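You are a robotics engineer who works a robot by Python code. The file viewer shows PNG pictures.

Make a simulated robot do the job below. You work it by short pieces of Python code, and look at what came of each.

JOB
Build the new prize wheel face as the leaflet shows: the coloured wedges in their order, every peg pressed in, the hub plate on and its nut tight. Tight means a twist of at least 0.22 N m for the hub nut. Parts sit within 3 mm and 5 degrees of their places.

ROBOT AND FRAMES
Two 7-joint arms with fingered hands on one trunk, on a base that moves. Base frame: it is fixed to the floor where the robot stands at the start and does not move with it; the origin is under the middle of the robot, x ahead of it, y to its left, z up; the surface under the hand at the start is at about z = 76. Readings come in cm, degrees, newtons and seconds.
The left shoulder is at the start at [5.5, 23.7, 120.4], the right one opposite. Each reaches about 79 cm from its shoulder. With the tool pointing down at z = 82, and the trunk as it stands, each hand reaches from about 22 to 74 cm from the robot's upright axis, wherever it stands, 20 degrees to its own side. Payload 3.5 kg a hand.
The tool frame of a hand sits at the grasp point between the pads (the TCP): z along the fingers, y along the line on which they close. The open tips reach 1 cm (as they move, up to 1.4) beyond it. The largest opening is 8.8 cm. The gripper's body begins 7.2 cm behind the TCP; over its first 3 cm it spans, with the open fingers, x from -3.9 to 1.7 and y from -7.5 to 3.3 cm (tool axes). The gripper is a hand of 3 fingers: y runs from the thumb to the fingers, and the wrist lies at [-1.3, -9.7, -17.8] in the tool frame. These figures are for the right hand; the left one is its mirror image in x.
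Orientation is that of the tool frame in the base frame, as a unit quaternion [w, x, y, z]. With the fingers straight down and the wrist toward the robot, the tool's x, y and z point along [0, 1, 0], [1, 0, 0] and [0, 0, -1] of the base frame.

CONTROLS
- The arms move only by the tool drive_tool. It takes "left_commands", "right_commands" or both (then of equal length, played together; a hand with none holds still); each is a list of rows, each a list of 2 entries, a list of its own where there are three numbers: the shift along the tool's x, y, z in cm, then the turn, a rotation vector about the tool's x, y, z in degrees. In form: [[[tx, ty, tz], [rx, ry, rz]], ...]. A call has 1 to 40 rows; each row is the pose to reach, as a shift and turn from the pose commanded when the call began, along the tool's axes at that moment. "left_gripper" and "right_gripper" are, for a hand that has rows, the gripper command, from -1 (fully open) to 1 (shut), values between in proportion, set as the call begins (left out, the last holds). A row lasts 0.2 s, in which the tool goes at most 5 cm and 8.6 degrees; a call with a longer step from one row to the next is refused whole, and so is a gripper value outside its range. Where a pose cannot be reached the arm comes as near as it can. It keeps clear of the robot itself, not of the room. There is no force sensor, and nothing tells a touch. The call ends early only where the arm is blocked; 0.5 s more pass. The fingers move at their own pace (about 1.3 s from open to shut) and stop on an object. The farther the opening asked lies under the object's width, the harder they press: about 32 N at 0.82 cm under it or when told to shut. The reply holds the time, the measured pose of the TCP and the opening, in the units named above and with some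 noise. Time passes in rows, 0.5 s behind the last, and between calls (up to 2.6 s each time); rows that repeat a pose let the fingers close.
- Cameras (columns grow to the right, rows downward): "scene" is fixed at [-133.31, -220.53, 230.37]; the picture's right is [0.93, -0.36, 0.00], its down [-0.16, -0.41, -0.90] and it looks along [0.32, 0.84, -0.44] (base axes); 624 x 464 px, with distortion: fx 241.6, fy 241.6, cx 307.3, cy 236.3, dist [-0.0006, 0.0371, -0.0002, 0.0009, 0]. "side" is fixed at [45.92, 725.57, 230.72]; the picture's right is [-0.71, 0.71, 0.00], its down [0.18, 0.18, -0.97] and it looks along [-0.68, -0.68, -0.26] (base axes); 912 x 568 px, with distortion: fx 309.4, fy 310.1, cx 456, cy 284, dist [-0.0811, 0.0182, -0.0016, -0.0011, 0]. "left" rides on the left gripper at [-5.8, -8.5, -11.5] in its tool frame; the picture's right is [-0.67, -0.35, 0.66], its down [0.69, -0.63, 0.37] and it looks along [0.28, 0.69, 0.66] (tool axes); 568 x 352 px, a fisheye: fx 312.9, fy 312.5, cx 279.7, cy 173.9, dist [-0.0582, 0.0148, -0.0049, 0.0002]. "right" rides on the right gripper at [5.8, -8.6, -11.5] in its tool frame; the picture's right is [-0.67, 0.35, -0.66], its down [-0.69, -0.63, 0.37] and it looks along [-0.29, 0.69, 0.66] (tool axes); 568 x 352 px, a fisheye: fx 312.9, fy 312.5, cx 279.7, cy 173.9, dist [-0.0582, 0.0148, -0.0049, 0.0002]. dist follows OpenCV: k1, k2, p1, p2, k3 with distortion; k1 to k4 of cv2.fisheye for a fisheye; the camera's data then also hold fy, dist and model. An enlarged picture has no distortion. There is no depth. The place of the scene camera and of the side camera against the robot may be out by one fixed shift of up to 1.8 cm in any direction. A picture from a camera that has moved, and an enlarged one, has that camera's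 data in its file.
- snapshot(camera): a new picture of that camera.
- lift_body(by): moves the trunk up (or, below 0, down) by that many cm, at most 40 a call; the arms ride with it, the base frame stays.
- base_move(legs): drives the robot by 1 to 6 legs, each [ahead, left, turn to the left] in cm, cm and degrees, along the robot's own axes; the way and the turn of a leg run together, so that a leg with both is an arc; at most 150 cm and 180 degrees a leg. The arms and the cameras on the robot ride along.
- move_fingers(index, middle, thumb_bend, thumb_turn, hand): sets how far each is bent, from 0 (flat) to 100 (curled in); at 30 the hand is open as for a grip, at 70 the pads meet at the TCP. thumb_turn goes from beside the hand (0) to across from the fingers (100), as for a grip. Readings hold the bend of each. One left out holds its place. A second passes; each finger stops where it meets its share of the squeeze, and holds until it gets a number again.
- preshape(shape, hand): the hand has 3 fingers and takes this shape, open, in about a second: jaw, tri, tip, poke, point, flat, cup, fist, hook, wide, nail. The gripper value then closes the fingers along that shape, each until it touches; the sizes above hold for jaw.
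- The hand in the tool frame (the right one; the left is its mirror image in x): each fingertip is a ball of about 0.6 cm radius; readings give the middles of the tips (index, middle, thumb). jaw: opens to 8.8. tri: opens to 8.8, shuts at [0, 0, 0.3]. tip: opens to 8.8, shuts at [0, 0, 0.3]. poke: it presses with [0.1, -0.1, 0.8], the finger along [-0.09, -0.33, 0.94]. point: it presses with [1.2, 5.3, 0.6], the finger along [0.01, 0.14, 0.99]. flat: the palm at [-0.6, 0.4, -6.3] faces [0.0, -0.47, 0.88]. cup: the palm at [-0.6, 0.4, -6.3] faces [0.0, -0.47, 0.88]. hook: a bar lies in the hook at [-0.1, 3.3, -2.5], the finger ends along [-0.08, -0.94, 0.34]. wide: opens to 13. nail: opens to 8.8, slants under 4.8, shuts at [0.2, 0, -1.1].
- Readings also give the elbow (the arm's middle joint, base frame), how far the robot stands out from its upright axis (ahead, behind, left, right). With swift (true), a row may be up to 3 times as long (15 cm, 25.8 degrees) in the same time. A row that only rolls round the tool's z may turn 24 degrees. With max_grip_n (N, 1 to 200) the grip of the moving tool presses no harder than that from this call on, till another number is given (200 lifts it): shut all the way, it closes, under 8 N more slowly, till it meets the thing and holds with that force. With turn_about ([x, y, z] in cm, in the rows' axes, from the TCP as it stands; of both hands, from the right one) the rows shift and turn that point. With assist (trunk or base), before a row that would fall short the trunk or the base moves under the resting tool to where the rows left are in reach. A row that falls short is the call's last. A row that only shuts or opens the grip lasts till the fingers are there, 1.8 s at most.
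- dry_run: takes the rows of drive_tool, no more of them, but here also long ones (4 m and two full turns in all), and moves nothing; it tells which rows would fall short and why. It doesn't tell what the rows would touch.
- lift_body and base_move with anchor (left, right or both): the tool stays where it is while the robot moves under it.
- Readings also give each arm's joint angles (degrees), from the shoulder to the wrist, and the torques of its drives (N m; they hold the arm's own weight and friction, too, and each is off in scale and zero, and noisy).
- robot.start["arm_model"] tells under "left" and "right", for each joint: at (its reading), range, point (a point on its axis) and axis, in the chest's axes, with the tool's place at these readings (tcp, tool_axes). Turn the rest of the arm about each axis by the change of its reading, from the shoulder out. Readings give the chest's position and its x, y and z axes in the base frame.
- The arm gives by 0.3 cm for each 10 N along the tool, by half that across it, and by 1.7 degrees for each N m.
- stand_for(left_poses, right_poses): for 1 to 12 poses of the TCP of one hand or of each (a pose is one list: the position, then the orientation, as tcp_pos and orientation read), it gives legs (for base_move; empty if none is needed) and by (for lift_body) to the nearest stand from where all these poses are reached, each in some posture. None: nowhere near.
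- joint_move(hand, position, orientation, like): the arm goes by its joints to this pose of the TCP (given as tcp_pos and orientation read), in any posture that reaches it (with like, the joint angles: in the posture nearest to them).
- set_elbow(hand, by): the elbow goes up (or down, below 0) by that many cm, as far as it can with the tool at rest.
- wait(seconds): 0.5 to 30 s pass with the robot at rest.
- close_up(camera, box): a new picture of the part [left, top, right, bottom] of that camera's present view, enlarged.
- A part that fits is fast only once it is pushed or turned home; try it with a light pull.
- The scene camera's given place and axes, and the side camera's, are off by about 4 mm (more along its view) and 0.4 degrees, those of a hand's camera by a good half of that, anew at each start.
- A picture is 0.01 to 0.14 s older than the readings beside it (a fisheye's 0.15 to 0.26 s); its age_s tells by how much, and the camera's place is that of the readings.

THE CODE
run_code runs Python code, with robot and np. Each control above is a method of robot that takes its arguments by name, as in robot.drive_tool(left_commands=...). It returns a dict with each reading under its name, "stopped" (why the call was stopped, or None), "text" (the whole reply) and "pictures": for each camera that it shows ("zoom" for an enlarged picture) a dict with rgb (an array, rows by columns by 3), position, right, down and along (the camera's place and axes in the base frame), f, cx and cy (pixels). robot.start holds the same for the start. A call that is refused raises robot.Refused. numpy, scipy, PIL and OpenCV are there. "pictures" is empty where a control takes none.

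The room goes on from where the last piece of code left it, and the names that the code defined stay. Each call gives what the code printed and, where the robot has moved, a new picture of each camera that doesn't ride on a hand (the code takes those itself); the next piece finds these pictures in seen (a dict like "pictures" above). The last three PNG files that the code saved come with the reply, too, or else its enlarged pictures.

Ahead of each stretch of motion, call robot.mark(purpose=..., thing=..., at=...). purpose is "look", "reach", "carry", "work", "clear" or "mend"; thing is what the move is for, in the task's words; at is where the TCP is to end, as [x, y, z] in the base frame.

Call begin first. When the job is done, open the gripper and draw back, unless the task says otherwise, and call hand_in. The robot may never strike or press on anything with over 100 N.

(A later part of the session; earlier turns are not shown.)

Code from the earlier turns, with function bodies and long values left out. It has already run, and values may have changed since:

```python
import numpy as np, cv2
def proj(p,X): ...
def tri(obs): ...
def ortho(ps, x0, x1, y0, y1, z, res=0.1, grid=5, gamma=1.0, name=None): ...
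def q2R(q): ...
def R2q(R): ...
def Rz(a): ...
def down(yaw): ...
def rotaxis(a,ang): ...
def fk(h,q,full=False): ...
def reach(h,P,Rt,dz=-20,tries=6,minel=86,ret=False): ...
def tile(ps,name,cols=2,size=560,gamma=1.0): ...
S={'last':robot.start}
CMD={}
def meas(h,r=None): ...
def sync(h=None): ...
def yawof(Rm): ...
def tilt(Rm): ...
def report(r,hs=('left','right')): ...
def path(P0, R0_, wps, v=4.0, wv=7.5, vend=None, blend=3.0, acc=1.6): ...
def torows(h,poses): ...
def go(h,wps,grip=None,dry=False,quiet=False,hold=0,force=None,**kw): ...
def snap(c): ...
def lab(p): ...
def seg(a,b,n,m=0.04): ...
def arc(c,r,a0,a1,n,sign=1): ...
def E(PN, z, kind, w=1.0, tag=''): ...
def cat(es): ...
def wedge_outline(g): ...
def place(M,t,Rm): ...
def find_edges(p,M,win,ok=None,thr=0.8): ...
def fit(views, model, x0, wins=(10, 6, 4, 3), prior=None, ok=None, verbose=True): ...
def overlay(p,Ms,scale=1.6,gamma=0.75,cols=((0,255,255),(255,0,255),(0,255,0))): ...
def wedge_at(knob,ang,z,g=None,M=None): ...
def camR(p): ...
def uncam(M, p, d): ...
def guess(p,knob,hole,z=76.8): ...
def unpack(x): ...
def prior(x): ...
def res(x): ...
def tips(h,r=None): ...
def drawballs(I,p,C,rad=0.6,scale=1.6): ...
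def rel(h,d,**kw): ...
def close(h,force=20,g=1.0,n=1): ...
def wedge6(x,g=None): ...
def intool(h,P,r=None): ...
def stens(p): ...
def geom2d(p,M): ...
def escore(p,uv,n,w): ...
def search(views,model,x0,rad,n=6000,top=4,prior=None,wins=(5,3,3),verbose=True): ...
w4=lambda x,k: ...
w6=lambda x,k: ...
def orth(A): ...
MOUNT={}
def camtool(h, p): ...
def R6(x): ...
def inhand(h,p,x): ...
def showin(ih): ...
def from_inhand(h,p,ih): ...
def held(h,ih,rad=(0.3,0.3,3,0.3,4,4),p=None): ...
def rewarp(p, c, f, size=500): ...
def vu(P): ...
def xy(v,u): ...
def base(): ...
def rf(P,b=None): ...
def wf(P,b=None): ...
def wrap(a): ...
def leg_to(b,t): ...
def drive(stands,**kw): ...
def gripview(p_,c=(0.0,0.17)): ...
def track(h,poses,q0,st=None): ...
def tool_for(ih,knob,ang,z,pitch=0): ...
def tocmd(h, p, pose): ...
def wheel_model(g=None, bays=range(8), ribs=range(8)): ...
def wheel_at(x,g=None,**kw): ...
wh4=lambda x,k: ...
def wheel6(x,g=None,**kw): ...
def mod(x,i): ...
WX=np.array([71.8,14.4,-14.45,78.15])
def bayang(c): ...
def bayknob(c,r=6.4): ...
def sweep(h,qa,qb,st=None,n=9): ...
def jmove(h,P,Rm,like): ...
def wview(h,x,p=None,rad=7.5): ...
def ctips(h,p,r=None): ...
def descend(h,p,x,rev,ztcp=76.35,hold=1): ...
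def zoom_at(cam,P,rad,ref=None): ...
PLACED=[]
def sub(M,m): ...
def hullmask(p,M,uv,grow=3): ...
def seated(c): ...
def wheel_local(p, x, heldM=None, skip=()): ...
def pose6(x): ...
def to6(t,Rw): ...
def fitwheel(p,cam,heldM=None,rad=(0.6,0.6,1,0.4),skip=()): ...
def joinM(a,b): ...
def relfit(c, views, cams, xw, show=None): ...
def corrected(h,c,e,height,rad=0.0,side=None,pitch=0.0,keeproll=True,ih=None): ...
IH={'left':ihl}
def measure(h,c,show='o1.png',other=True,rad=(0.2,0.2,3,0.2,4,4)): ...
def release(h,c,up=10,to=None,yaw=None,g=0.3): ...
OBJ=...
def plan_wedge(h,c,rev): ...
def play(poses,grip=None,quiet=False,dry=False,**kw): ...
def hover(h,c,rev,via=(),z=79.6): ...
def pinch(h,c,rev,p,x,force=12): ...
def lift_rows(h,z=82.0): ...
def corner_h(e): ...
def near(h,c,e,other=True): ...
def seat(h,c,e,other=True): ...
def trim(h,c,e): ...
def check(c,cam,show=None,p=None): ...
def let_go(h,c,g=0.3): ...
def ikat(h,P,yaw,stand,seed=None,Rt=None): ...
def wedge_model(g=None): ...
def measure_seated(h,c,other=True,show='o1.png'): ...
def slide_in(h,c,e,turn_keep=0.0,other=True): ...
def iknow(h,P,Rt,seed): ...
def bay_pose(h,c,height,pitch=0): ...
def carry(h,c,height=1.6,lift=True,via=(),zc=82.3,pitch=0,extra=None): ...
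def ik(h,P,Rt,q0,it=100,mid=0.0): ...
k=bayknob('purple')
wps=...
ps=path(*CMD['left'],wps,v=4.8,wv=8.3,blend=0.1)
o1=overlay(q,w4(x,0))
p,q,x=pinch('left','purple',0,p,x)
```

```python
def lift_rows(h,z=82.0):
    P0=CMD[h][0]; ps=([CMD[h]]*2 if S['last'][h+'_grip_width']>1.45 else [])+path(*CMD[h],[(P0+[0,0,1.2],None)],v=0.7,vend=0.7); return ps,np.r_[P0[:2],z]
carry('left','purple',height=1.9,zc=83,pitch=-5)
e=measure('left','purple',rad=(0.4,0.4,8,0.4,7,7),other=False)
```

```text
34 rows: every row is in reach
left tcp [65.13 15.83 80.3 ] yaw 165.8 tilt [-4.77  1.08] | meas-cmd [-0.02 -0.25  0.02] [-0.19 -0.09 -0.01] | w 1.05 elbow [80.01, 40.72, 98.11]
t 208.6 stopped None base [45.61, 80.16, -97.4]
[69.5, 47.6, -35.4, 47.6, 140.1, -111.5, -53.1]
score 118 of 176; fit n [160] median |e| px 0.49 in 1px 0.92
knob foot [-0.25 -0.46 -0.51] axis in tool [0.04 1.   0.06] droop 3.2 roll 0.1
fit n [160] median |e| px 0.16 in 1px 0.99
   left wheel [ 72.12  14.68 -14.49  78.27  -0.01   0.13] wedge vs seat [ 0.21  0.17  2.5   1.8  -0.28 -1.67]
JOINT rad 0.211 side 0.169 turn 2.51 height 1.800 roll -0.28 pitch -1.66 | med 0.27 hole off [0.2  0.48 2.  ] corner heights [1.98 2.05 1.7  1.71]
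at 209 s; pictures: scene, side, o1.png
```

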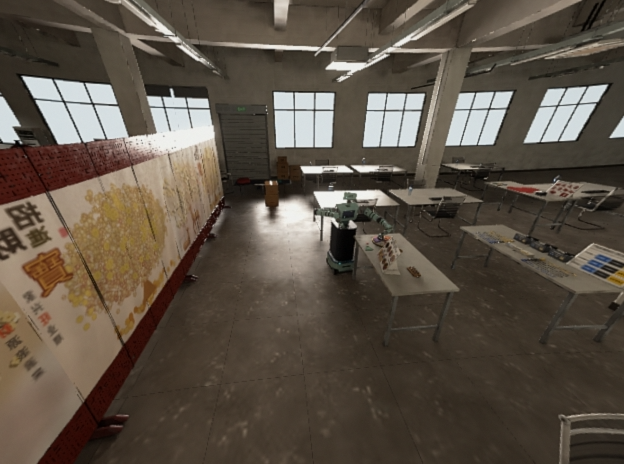

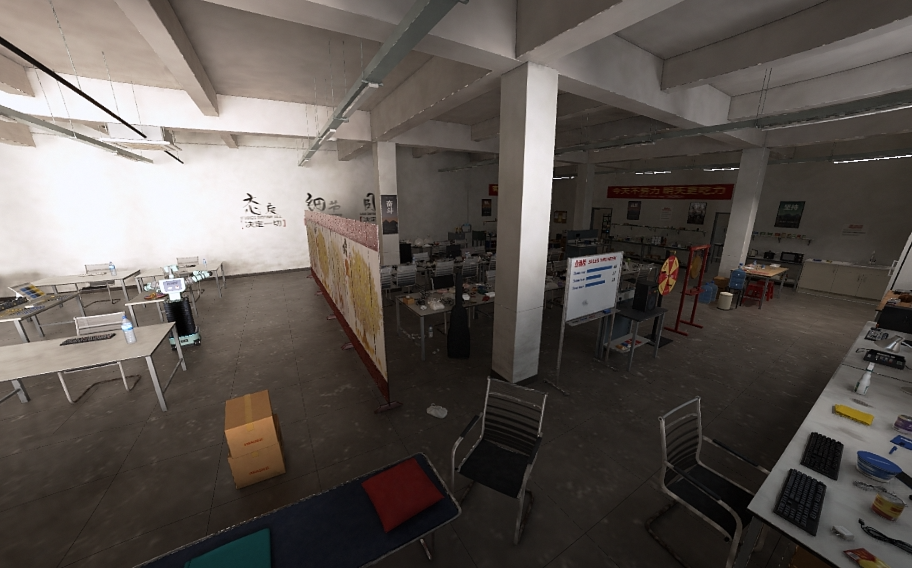

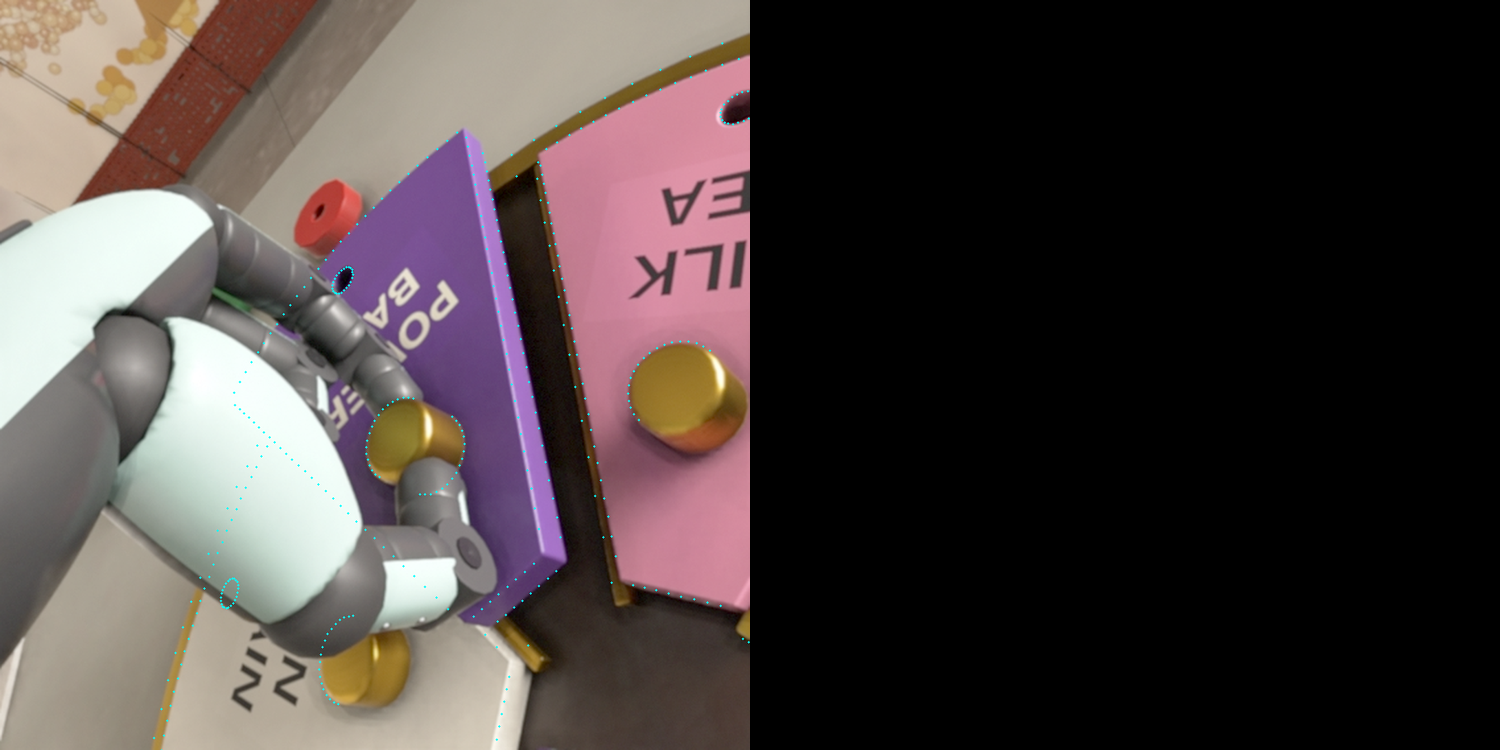

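```python
e=slide_in('left','purple',e,turn_keep=0.6,other=False)
```

```text
left tcp [65.36 16.15 78.46] yaw 163.9 tilt [-3.05  1.  ] | meas-cmd [-0.11 -0.04  0.09] [ 0.11  0.12 -0.06] | w 1.05 elbow [79.14, 40.71, 97.56]
t 211.6 stopped None base [45.61, 80.16, -97.4]
score 92 of 152; fit n [155] median |e| px 0.14 in 1px 0.94
knob foot [-0.29 -0.56 -0.64] axis in tool [0.03 1.   0.05] droop 3.1 roll -0.4
fit n [159] median |e| px 0.18 in 1px 0.97
   left wheel [ 71.91  14.73 -14.62  78.07   0.03   0.06] wedge vs seat [-0.22 -0.03  0.02  0.1   0.04 -0.05]
JOINT rad -0.235 side -0.039 turn 0.06 height 0.113 roll 0.06 pitch -0.02 | med 0.14 hole off [-0.24 -0.03  0.12] corner heights [0.12 0.11 0.11 0.11]
at 212 s; pictures: scene, side, o1.png
```

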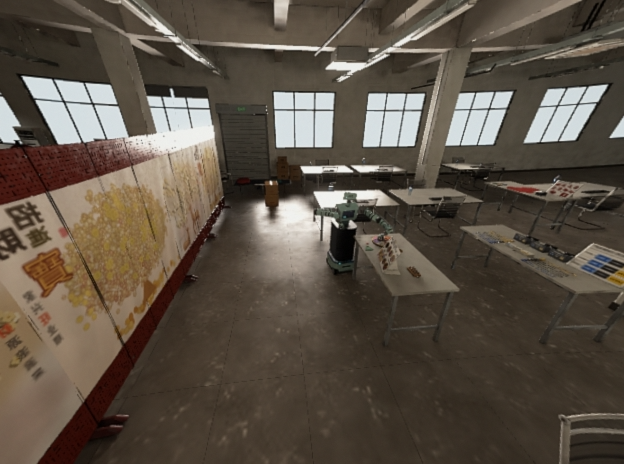

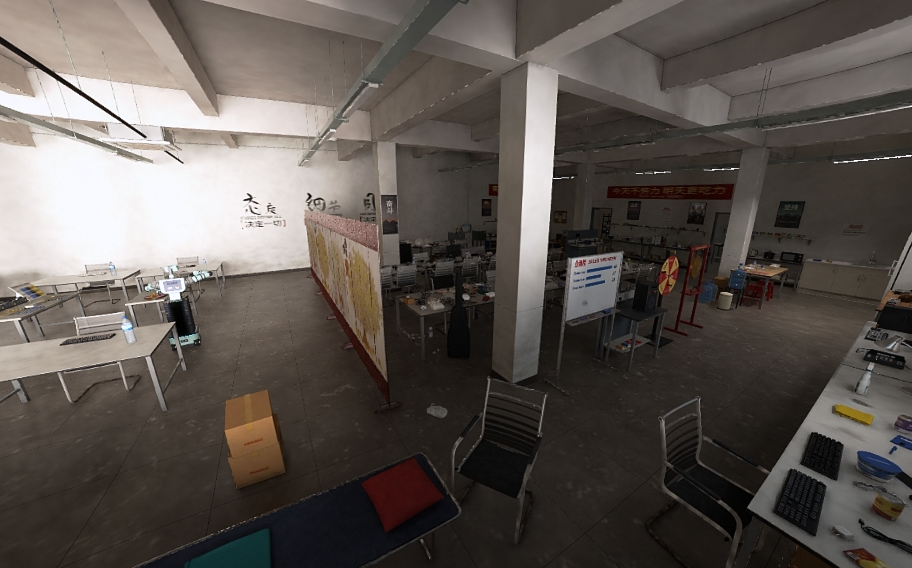

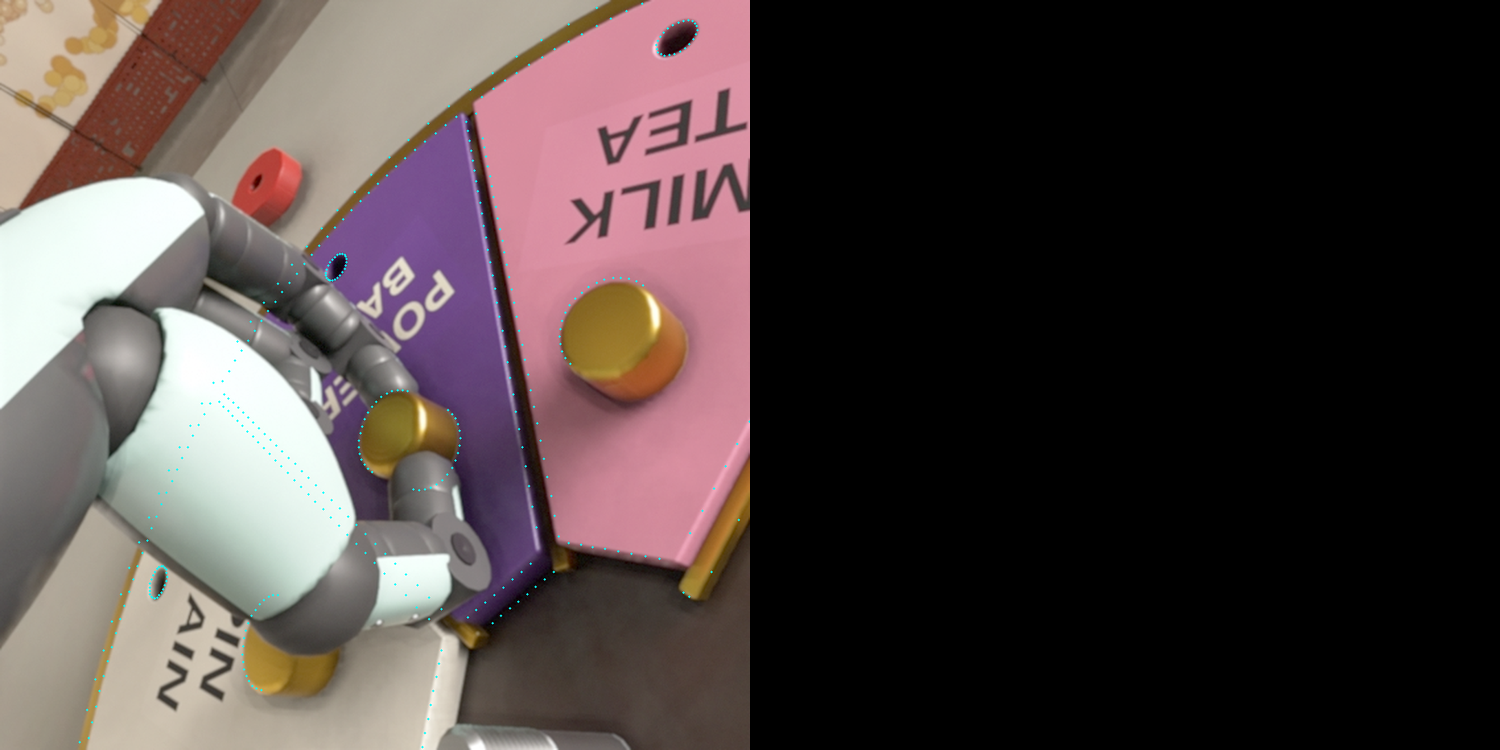

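```python
d=Rz(bayang('purple'))@[0.13,0,-0.05]; play({'left':[(CMD['left'][0]+d,CMD['left'][1])]},quiet=True)
x=OBJ['green']; P=CMD['left'][0]
wps=[(P+[0,0,6.5],None),([x[0],x[1],84.6],down(x[2])),([x[0],x[1],76.3],None),([x[0],x[1],85],None)]
ps=path(*CMD['left'],wps,v=4.5,wv=8,blend=0.1); r=play({'left':ps},dry=True)
for o in track('left',ps,S['last']['left_joint angles'])[::3]: print(o)
assert 'every row' in r['text']
via=let_go('left','purple'); PLACED.append('purple')
p,q,x=hover('left','green',0,via); o1=overlay(q,w4(x,0)); o1.save('o1.png')
assert abs(x[3]-77.0)<0.35 and np.hypot(x[0]-42.7,x[1]-10.6)<1.0
p,q,x=pinch('left','green',0,p,x); print(S['last']['left_joint angles'])
tile([o1,overlay(q,w4(x,0)),gripview(q,(0.05,0.17))],'o1.png',size=450,cols=3)
```

```text
19 rows: every row is in reach
(array([  70.,   47.,  -36.,   49.,  139., -113.,  -53.]), 0.0, array([80., 40., 98.]))
(array([  71.,   51.,  -36.,   61.,  134., -101.,  -37.]), 0.0, array([82., 41., 99.]))
(array([ 71.,  50., -41.,  73., 113., -79., -12.]), 0.0, array([81., 41., 99.]))
(array([ 76.,  46., -50.,  78.,  90., -70.,  24.]), 0.01, array([ 78.,  39., 100.]))
(array([ 83.,  36., -57.,  73.,  73., -77.,  61.]), 0.01, array([ 72.,  37., 101.]))
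(array([ 80.,  28., -62.,  63.,  62., -71.,  69.]), 0.0, array([68., 38., 97.]))
(array([ 86.,  32., -58.,  69.,  71., -82.,  72.]), 0.0, array([ 69.,  37., 101.]))
left tcp [42.8  10.1  79.69] yaw -104.4 tilt [ 0. -0.] | meas-cmd [-0.1   0.02  0.09] [ 0.    0.   -0.06] | w 2.92 elbow [68.32, 38.29, 98.79]
t 218.2 stopped None base [45.61, 80.16, -97.4]
[81.6, 29.0, -59.1, 64.2, 64.4, -74.2, 68.4]
score 140 of 176; fit n [177] median |e| px 0.22 in 1px 0.87
[  42.3    10.56 -104.28   77.02]
left tcp [42.77 10.17 76.46] yaw -104.4 tilt [-0.11  0.01] | meas-cmd [-0.1   0.05  0.13] [-0.13  0.21 -0.28] | w 2.93 elbow [68.08, 38.49, 97.43]
t 219.2 stopped None base [45.61, 80.16, -97.4]
left tcp [42.78 10.16 76.44] yaw -104.4 tilt [-0.11  0.01] | meas-cmd [-0.09  0.04  0.11] [-0.13  0.21 -0.28] | w 1.61 elbow [68.08, 38.49, 97.43]
t 220.3 stopped None base [45.61, 80.16, -97.4]
[[-0.28, 0.81, -0.98], [0.63, -0.28, -3.98], [-0.15, -2.01, -1.19]]
score 123 of 176; fit n [176] median |e| px 0.30 in 1px 0.90
[  42.29   10.7  -103.98   76.99]
knob foot [-0.4  -0.49 -0.61] axis in tool [0.01 1.   0.  ] droop 0.1 roll -0.0
[79.3, 27.1, -60.1, 61.2, 60.8, -69.7, 67.2]
at 220 s; pictures: scene, side, o1.png
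```

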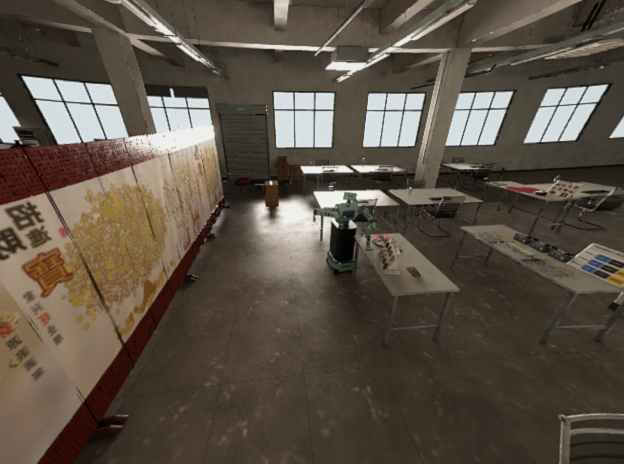

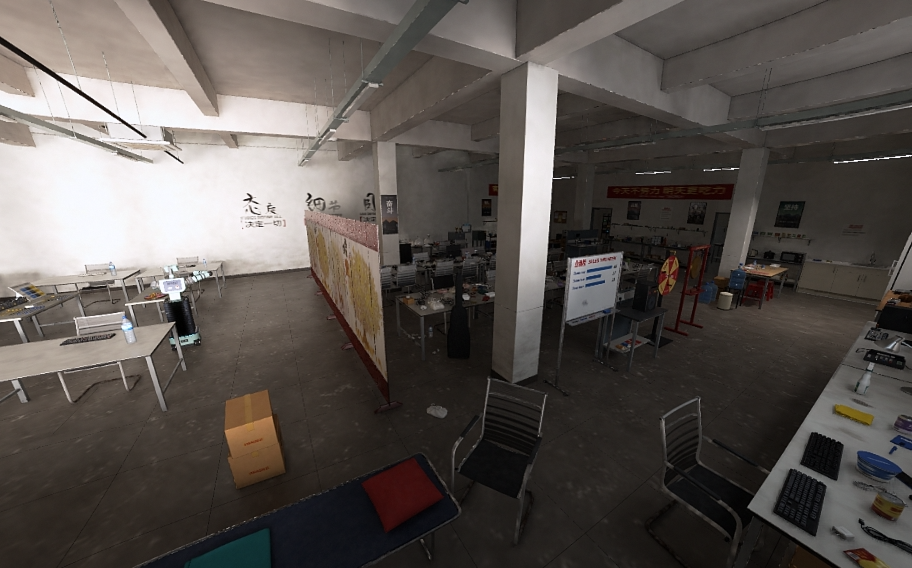

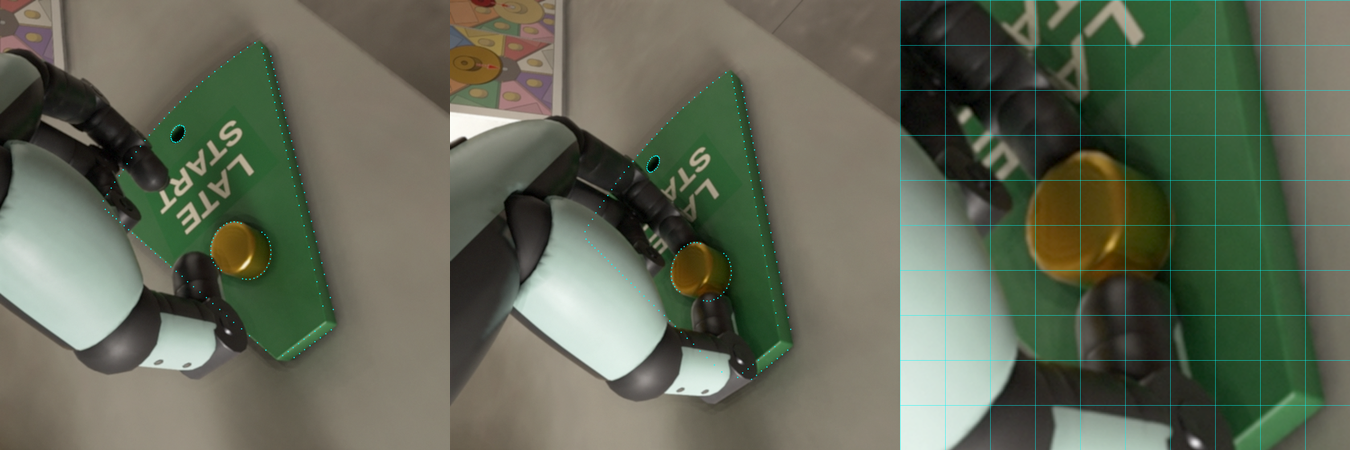

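```python
k=bayknob('green'); robot.mark(purpose='carry',thing='green wedge',at=[float(k[0]),float(k[1]),78.5])
bN=np.r_[xy(125.5,50),166]; tgt=wf(rf([k[0],k[1],85.5],bN)); ty=bayang('green')-166+base()[2]
ps,up=lift_rows('left',85.5); ps+=path(*ps[-1],[(up,None),(tgt,down(ty))],v=3,wv=6,acc=0.7,vend=0.5,blend=2)
r=play({'left':ps},dry=True); assert 'every row' in r['text']
r=play({'left':ps}); print(r['left_joint angles'])
IH['left'],x6,q=held('left',IH['left'],rad=(0.4,0.4,10,0.4,7,7)); assert x6[3]>85 and IH['left'][0][2]<-0.3
r=drive([(125,82,-149),(126,51,166)]); report(r)
carry('left','green',height=1.9,zc=83,pitch=-2,lift=False)
e=measure('left','green',rad=(0.4,0.4,8,0.4,7,7))
```

```text
25 rows: every row is in reach
left tcp [49.95 19.87 85.63] yaw 172.1 tilt [0.01 0.16] | meas-cmd [-0.18  0.06  0.13] [ 0.16 -0.01 -0.02] | w 1.02 elbow [77.4, 39.76, 99.14]
t 225.8 stopped None base [45.61, 80.16, -97.4]
[74.3, 44.3, -42.8, 74.4, 125.9, -93.9, -25.0]
score 128 of 176; fit n [161] median |e| px 0.48 in 1px 0.93
knob foot [-0.48 -0.41 -0.46] axis in tool [-0.    1.    0.06] droop 3.4 roll -0.6
legs [[-27.41, 100.16, -51.6], [11.23, 29.78, -45.0]]
at v,u [124.81  51.07] heading 166.2 stopped None t 233.3
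left tcp [73.27 21.98 85.65] yaw 75.5 tilt [0. 0.] | meas-cmd [0. 0. 0.] [0. 0. 0.] | w 1.0 elbow [89.52, -7.75, 99.01]
right tcp [91.85 55.49 95.97] yaw -164.1 tilt [ 0. -0.] | meas-cmd [0. 0. 0.] [0. 0. 0.] | w 3.31 elbow [125.87, 73.9, 113.02]
t 233.3 stopped None base [133.46, 19.36, 166.2]
9 rows: every row is in reach
left tcp [73.04 21.19 80.34] yaw 76.0 tilt [1.89 5.08] | meas-cmd [-0.    0.04 -0.09] [0.03 0.   0.15] | w 1.0 elbow [90.95, -8.52, 95.47]
t 235.1 stopped None base [133.47, 19.38, 166.2]
[66.8, 42.2, -39.4, 70.7, 124.8, -89.4, -35.1]
score 122 of 176; fit n [155] median |e| px 0.20 in 1px 0.90
knob foot [-0.45 -0.44 -0.48] axis in tool [-0.04  1.    0.05] droop 3.0 roll -0.7
score 148 of 169; fit n [183] median |e| px 0.30 in 1px 0.93
fit n [158] median |e| px 0.19 in 1px 0.97
   left wheel [ 72.08  14.39 -14.3   78.14  -0.    -0.05] wedge vs seat [-0.09  0.13 -2.34  1.84  0.22 -2.52]
fit n [465] median |e| px 0.25 in 1px 0.99
   right wheel [ 71.17  14.39 -14.61  78.04  -0.14   0.07] wedge vs seat [-0.04  0.05 -2.23  1.91  0.85 -2.31]
JOINT rad -0.101 side 0.099 turn -2.19 height 1.875 roll 0.58 pitch -2.31 | med 0.28 hole off [-0.11 -0.17  2.16] corner heights [2.24 2.11 1.75 1.73]
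at 235 s; pictures: scene, side, o1.png
```

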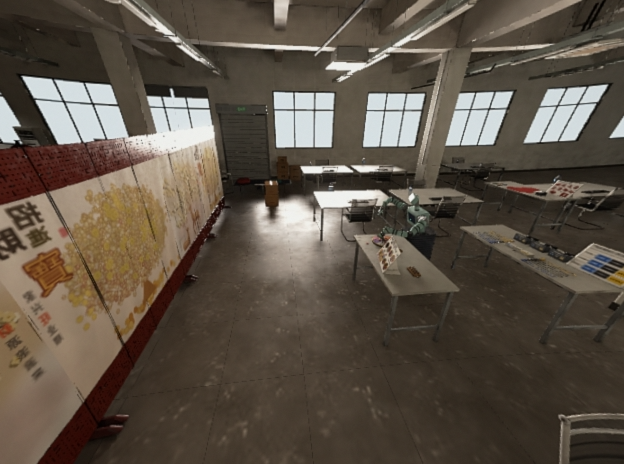

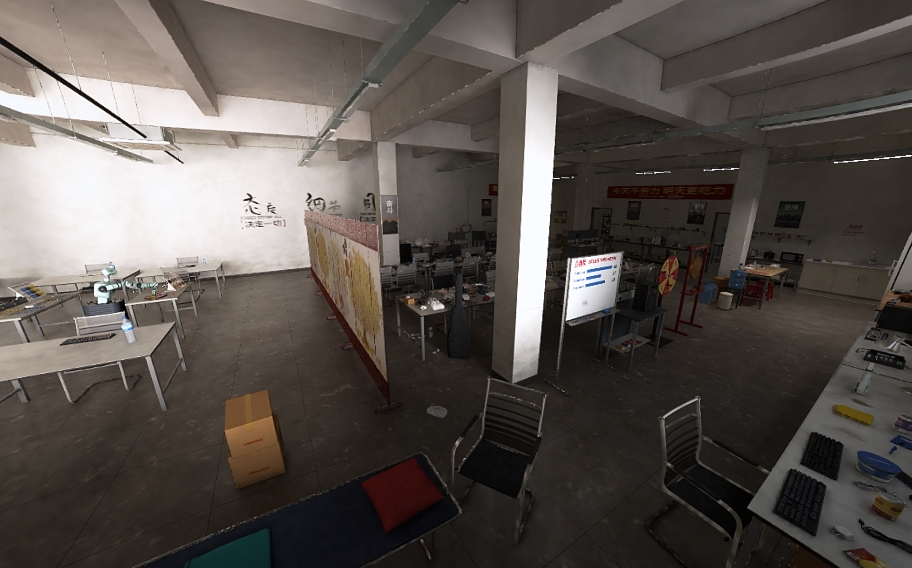

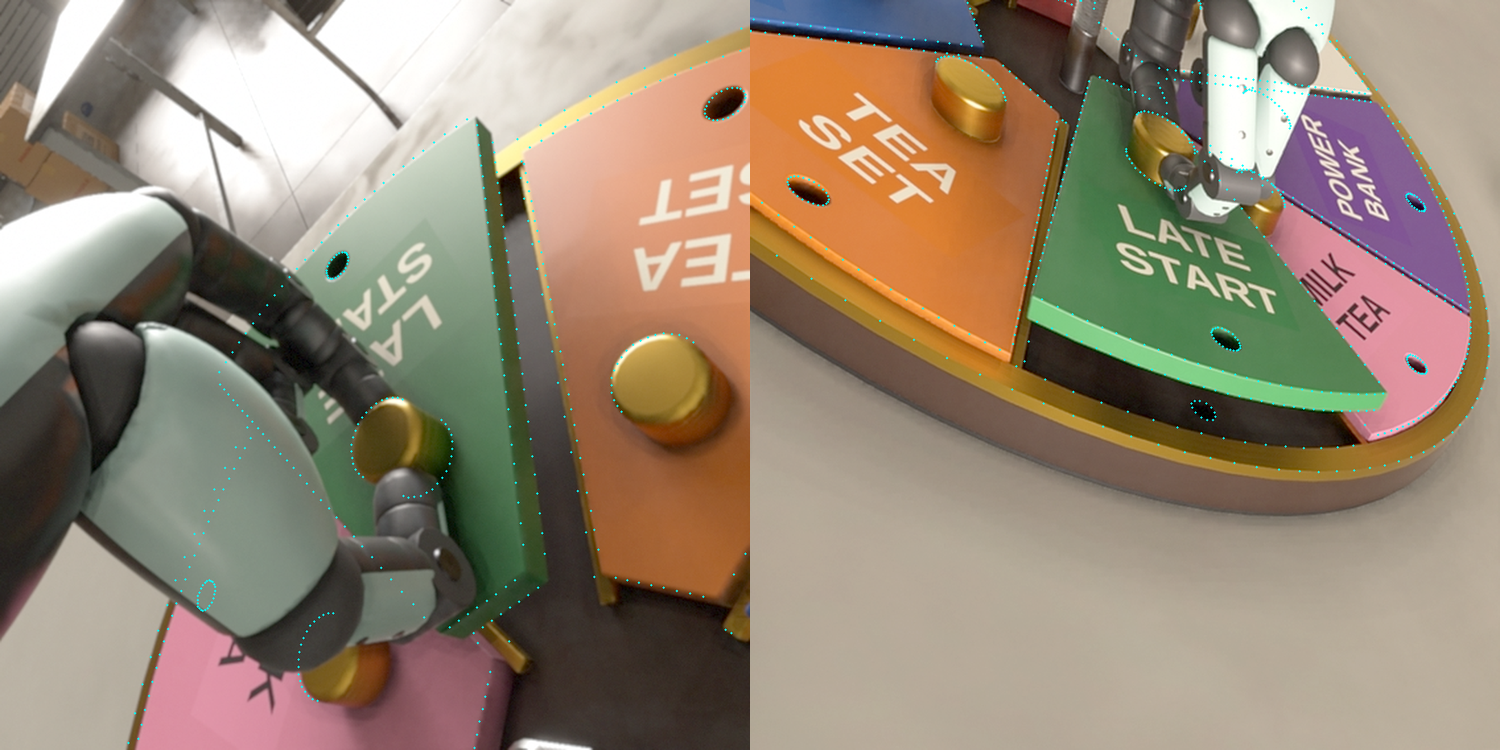

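```python
import inspect
Pg=CMD['left'][0]
robot.mark(purpose='carry',thing='green wedge',at=[float(Pg[0]),float(Pg[1]),float(Pg[2]-1.95)])
e=slide_in('left','green',e,turn_keep=-0.6); print(e)
```

```text
left tcp [73.15 21.1  78.46] yaw 77.3 tilt [1.33 2.62] | meas-cmd [ 0.02 -0.04  0.03] [ 0.06 -0.14 -0.17] | w 1.02 elbow [91.24, -8.01, 94.92]
t 238.2 stopped None base [133.47, 19.38, 166.2]
score 97 of 152; fit n [144] median |e| px 0.11 in 1px 0.99
knob foot [-0.41 -0.38 -0.43] axis in tool [-0.03  1.    0.05] droop 2.6 roll -0.7
score 125 of 145; fit n [212] median |e| px 0.08 in 1px 0.95
fit n [156] median |e| px 0.19 in 1px 0.97
   left wheel [ 72.08  14.42 -14.31  78.15  -0.02   0.02] wedge vs seat [ 0.07 -0.03 -0.27 -0.06  0.08 -0.27]
fit n [459] median |e| px 0.23 in 1px 1.00
   right wheel [ 71.15  14.36 -14.63  78.03  -0.16   0.09] wedge vs seat [-0.1  -0.02 -0.11 -0.08  0.1   0.01]
JOINT rad 0.012 side -0.062 turn -0.13 height 0.001 roll -0.01 pitch -0.08 | med 0.19 hole off [ 0.01 -0.08  0.01] corner heights [ 0.01  0.01 -0.   -0.  ]
[ 0.01 -0.06 -0.13  0.   -0.01 -0.08]
at 238 s; pictures: scene, side, o1.png
```

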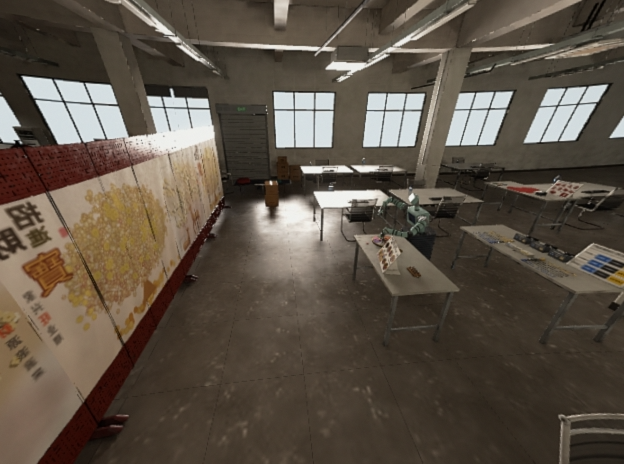

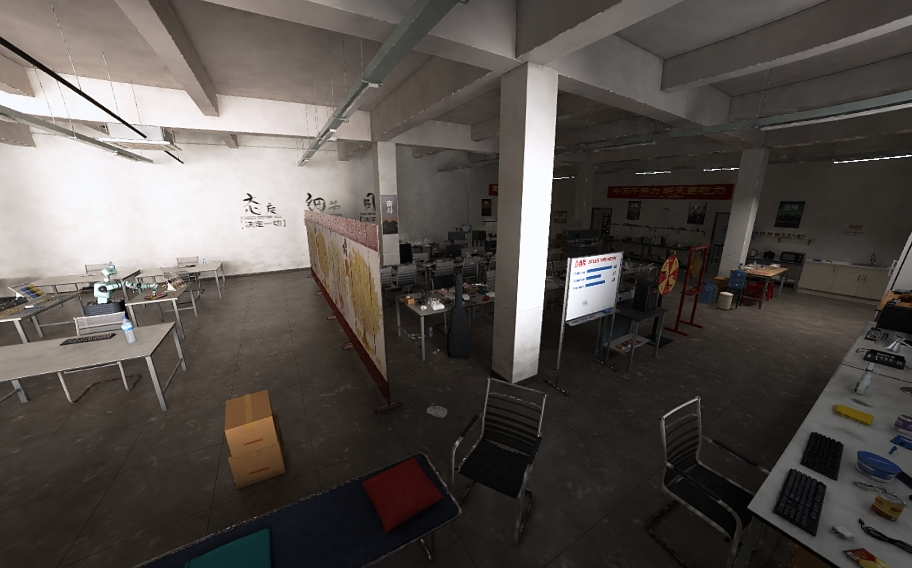

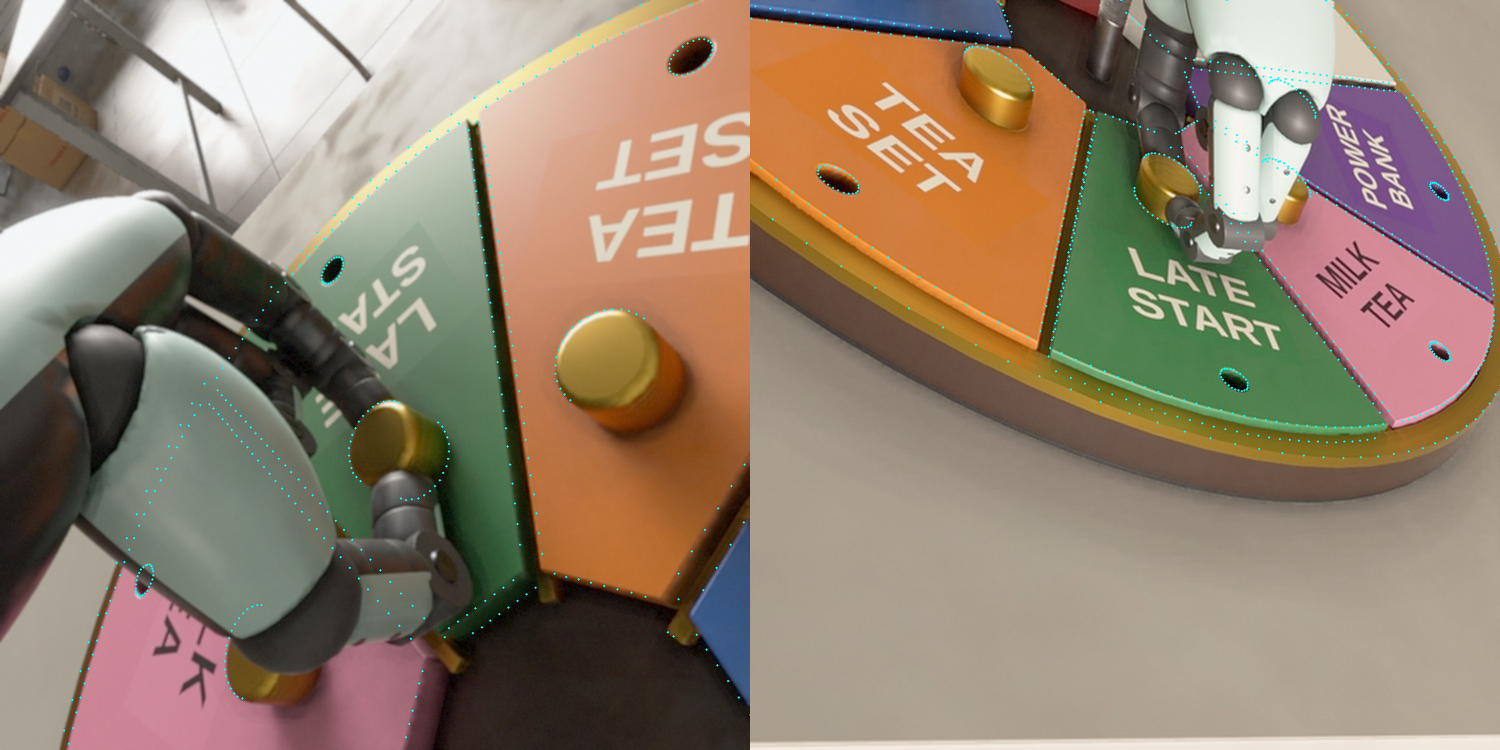

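```python
FK={h:{k:v for k,v in snap(h).items() if k!='rgb'} for h in('left','right')}
def camat(h,P,Rm):
    p=dict(FK[h]); Rc=Rm@MOUNT[h][1]; p['position']=np.asarray(P,float)+Rm@MOUNT[h][0]
    p['right'],p['down'],p['along']=Rc[:,0],Rc[:,1],Rc[:,2]; return p
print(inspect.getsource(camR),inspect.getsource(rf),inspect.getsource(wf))
t=camat('left',*camtool('left',snap('left'))); s=snap('left'); print(t['right'],s['right'],t['along'],s['along'])
for h,P,y in(('left',(50,16,91),-30),('left',(50,18,91),-45),('right',(48,-12,93),55),('right',(48,-14,93),65),('right',(49.7,-24.8,96),30)):
    p=camat(h,P,down(y)); print(h,P,y,proj(p,[[53,3,80],[57,3,80],[53,15,80],[57,15,80]]).round(0).tolist(), ikat(h,wf(P),y+base()[2],(*vu(base()),base()[2]),seed=S['last'][h+'_joint angles']))
print(S['last']['right_joint angles'])
for h in('left','right'): print(h,[j['range'] for j in robot.start['arm_model'][h]['joints']] if 'joints' in robot.start['arm_model'][h] else robot.start['arm_model'][h].keys())
```

```text
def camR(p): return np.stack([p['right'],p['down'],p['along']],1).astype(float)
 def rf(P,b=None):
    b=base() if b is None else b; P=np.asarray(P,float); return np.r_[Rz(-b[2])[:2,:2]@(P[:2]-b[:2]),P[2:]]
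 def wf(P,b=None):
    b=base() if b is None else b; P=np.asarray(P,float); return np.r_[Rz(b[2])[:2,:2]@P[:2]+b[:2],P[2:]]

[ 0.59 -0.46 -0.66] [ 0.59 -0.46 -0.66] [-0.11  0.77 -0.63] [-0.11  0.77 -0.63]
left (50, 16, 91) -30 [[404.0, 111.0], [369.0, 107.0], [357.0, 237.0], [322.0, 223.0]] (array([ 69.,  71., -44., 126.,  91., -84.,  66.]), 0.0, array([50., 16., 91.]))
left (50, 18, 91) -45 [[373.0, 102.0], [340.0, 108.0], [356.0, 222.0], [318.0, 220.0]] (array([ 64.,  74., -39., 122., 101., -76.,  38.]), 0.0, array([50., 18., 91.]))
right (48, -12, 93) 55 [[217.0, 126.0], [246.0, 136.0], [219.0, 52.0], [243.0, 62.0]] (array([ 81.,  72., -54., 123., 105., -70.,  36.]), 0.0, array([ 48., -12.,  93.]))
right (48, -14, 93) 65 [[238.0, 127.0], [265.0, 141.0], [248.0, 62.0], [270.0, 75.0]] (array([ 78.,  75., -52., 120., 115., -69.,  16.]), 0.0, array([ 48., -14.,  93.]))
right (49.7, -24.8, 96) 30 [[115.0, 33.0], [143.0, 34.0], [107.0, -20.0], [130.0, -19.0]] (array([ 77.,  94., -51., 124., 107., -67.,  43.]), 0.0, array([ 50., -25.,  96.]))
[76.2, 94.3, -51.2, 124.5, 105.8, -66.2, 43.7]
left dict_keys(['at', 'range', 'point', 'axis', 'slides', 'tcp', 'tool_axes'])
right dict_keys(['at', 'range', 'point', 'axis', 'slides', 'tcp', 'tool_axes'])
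at 238 s; pictures: none, as the robot has not moved
```

```python
print(robot.start['arm_model']['left']['range'])
trim('left','green',e)
P,Rm=CMD['left']; hd=base()[2]
PL=wf([50,18,91]); PR=wf([48,-13,93])
robot.mark(purpose='clear',thing='green wedge',at=[float(a) for a in PL])
play({'left':[CMD['left']]},{'left':0.3},quiet=True)
pl=path(P,Rm,[(P+[0,0,5.5],None),(P+[0,0,9]+0.25*np.r_[(PL-P)[:2],0],down(hd-78)),(PL,down(hd-45))],blend=2.5,acc=1.2)
pr=path(*CMD['right'],[(PR,down(hd+55))],v=2.0,wv=4); pr=[CMD['right']]*max(0,len(pl)-len(pr))+pr
play({'left':pl,'right':pr},dry=True)
play({'left':pl+[pl[-1]]*2,'right':pr}); PLACED.append('green')
print(S['last']['left_joint angles'],S['last']['right_joint angles'])
a=snap('left'); b=snap('right'); tile([a,b],'o1.png',size=800)
```

```text
[[-66.0, 170.0], [-23.0, 147.0], [-147.0, 147.0], [2.0, 144.0], [-164.0, 164.0], [-164.0, 164.0], [-172.0, 172.0]]
10 rows: every row is in reach
left tcp [80.6  13.78 90.8 ] yaw 121.2 tilt [-0.11 -0.03] | meas-cmd [-0.02 -0.05 -0.2 ] [-0.03  0.11  0.01] | w 3.23 elbow [95.96, -21.72, 104.36]
right tcp [89.84 43.24 93.21] yaw -138.9 tilt [0.25 0.27] | meas-cmd [-0.12 -0.21  0.21] [ 0.27 -0.25 -0.13] | w 3.31 elbow [115.77, 71.69, 108.33]
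t 243.2 stopped None base [133.47, 19.38, 166.2]
[63.8, 74.4, -39.7, 121.2, 99.9, -74.5, 36.9] [80.1, 73.1, -53.8, 122.2, 105.2, -70.1, 33.8]
at 243 s; pictures: scene, side, o1.png
```

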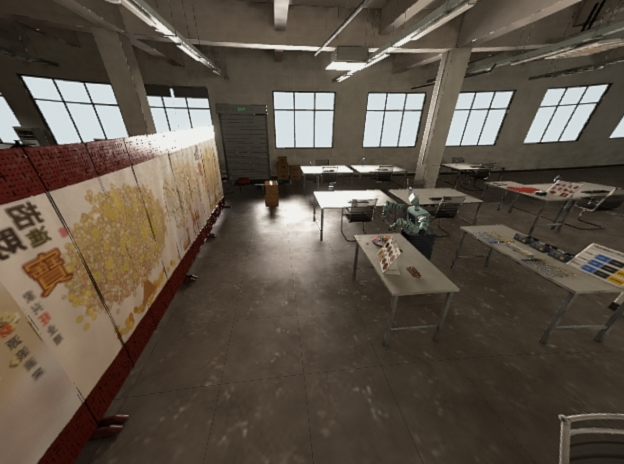

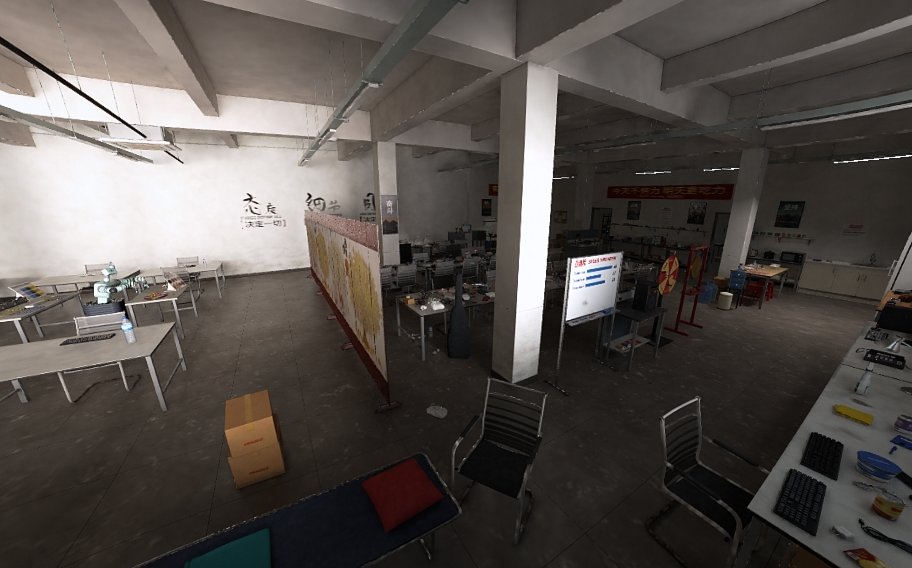

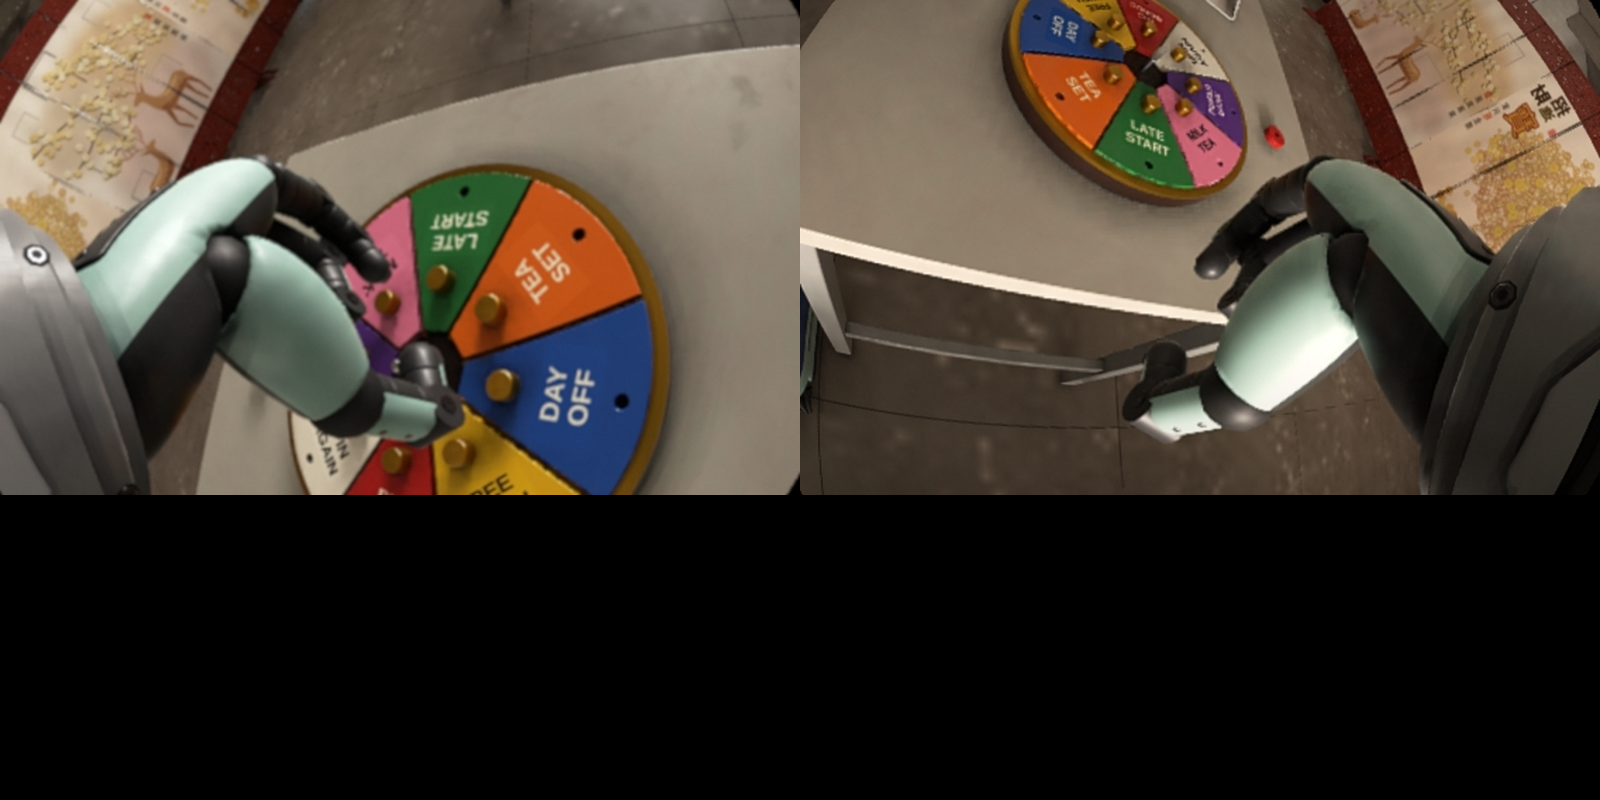

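```python
a=zoom_at('left',[WX[0]+3,WX[1]+3,79],17); b=zoom_at('right',[WX[0],WX[1],79],19); tile([a,b],'o1.png',size=900,gamma=0.8)
zs=[zoom_at('left',np.r_[bayknob(c,13.5)[:2],78.95],1.6) for c in('blue','orange','green','white')]+[zoom_at('right',np.r_[bayknob(c,13.5)[:2],78.95],2.0) for c in('orange','green','pink','purple')]
tile(zs,'o2.png',cols=4,size=400,gamma=0.55)
n=zoom_at('right',[47.3,19,76.6],5); NUTV=[n]; tile([n],'o3.png',cols=1,size=600,gamma=0.8)
```

```text
at 243 s; pictures: o1.png, o2.png, o3.png
```

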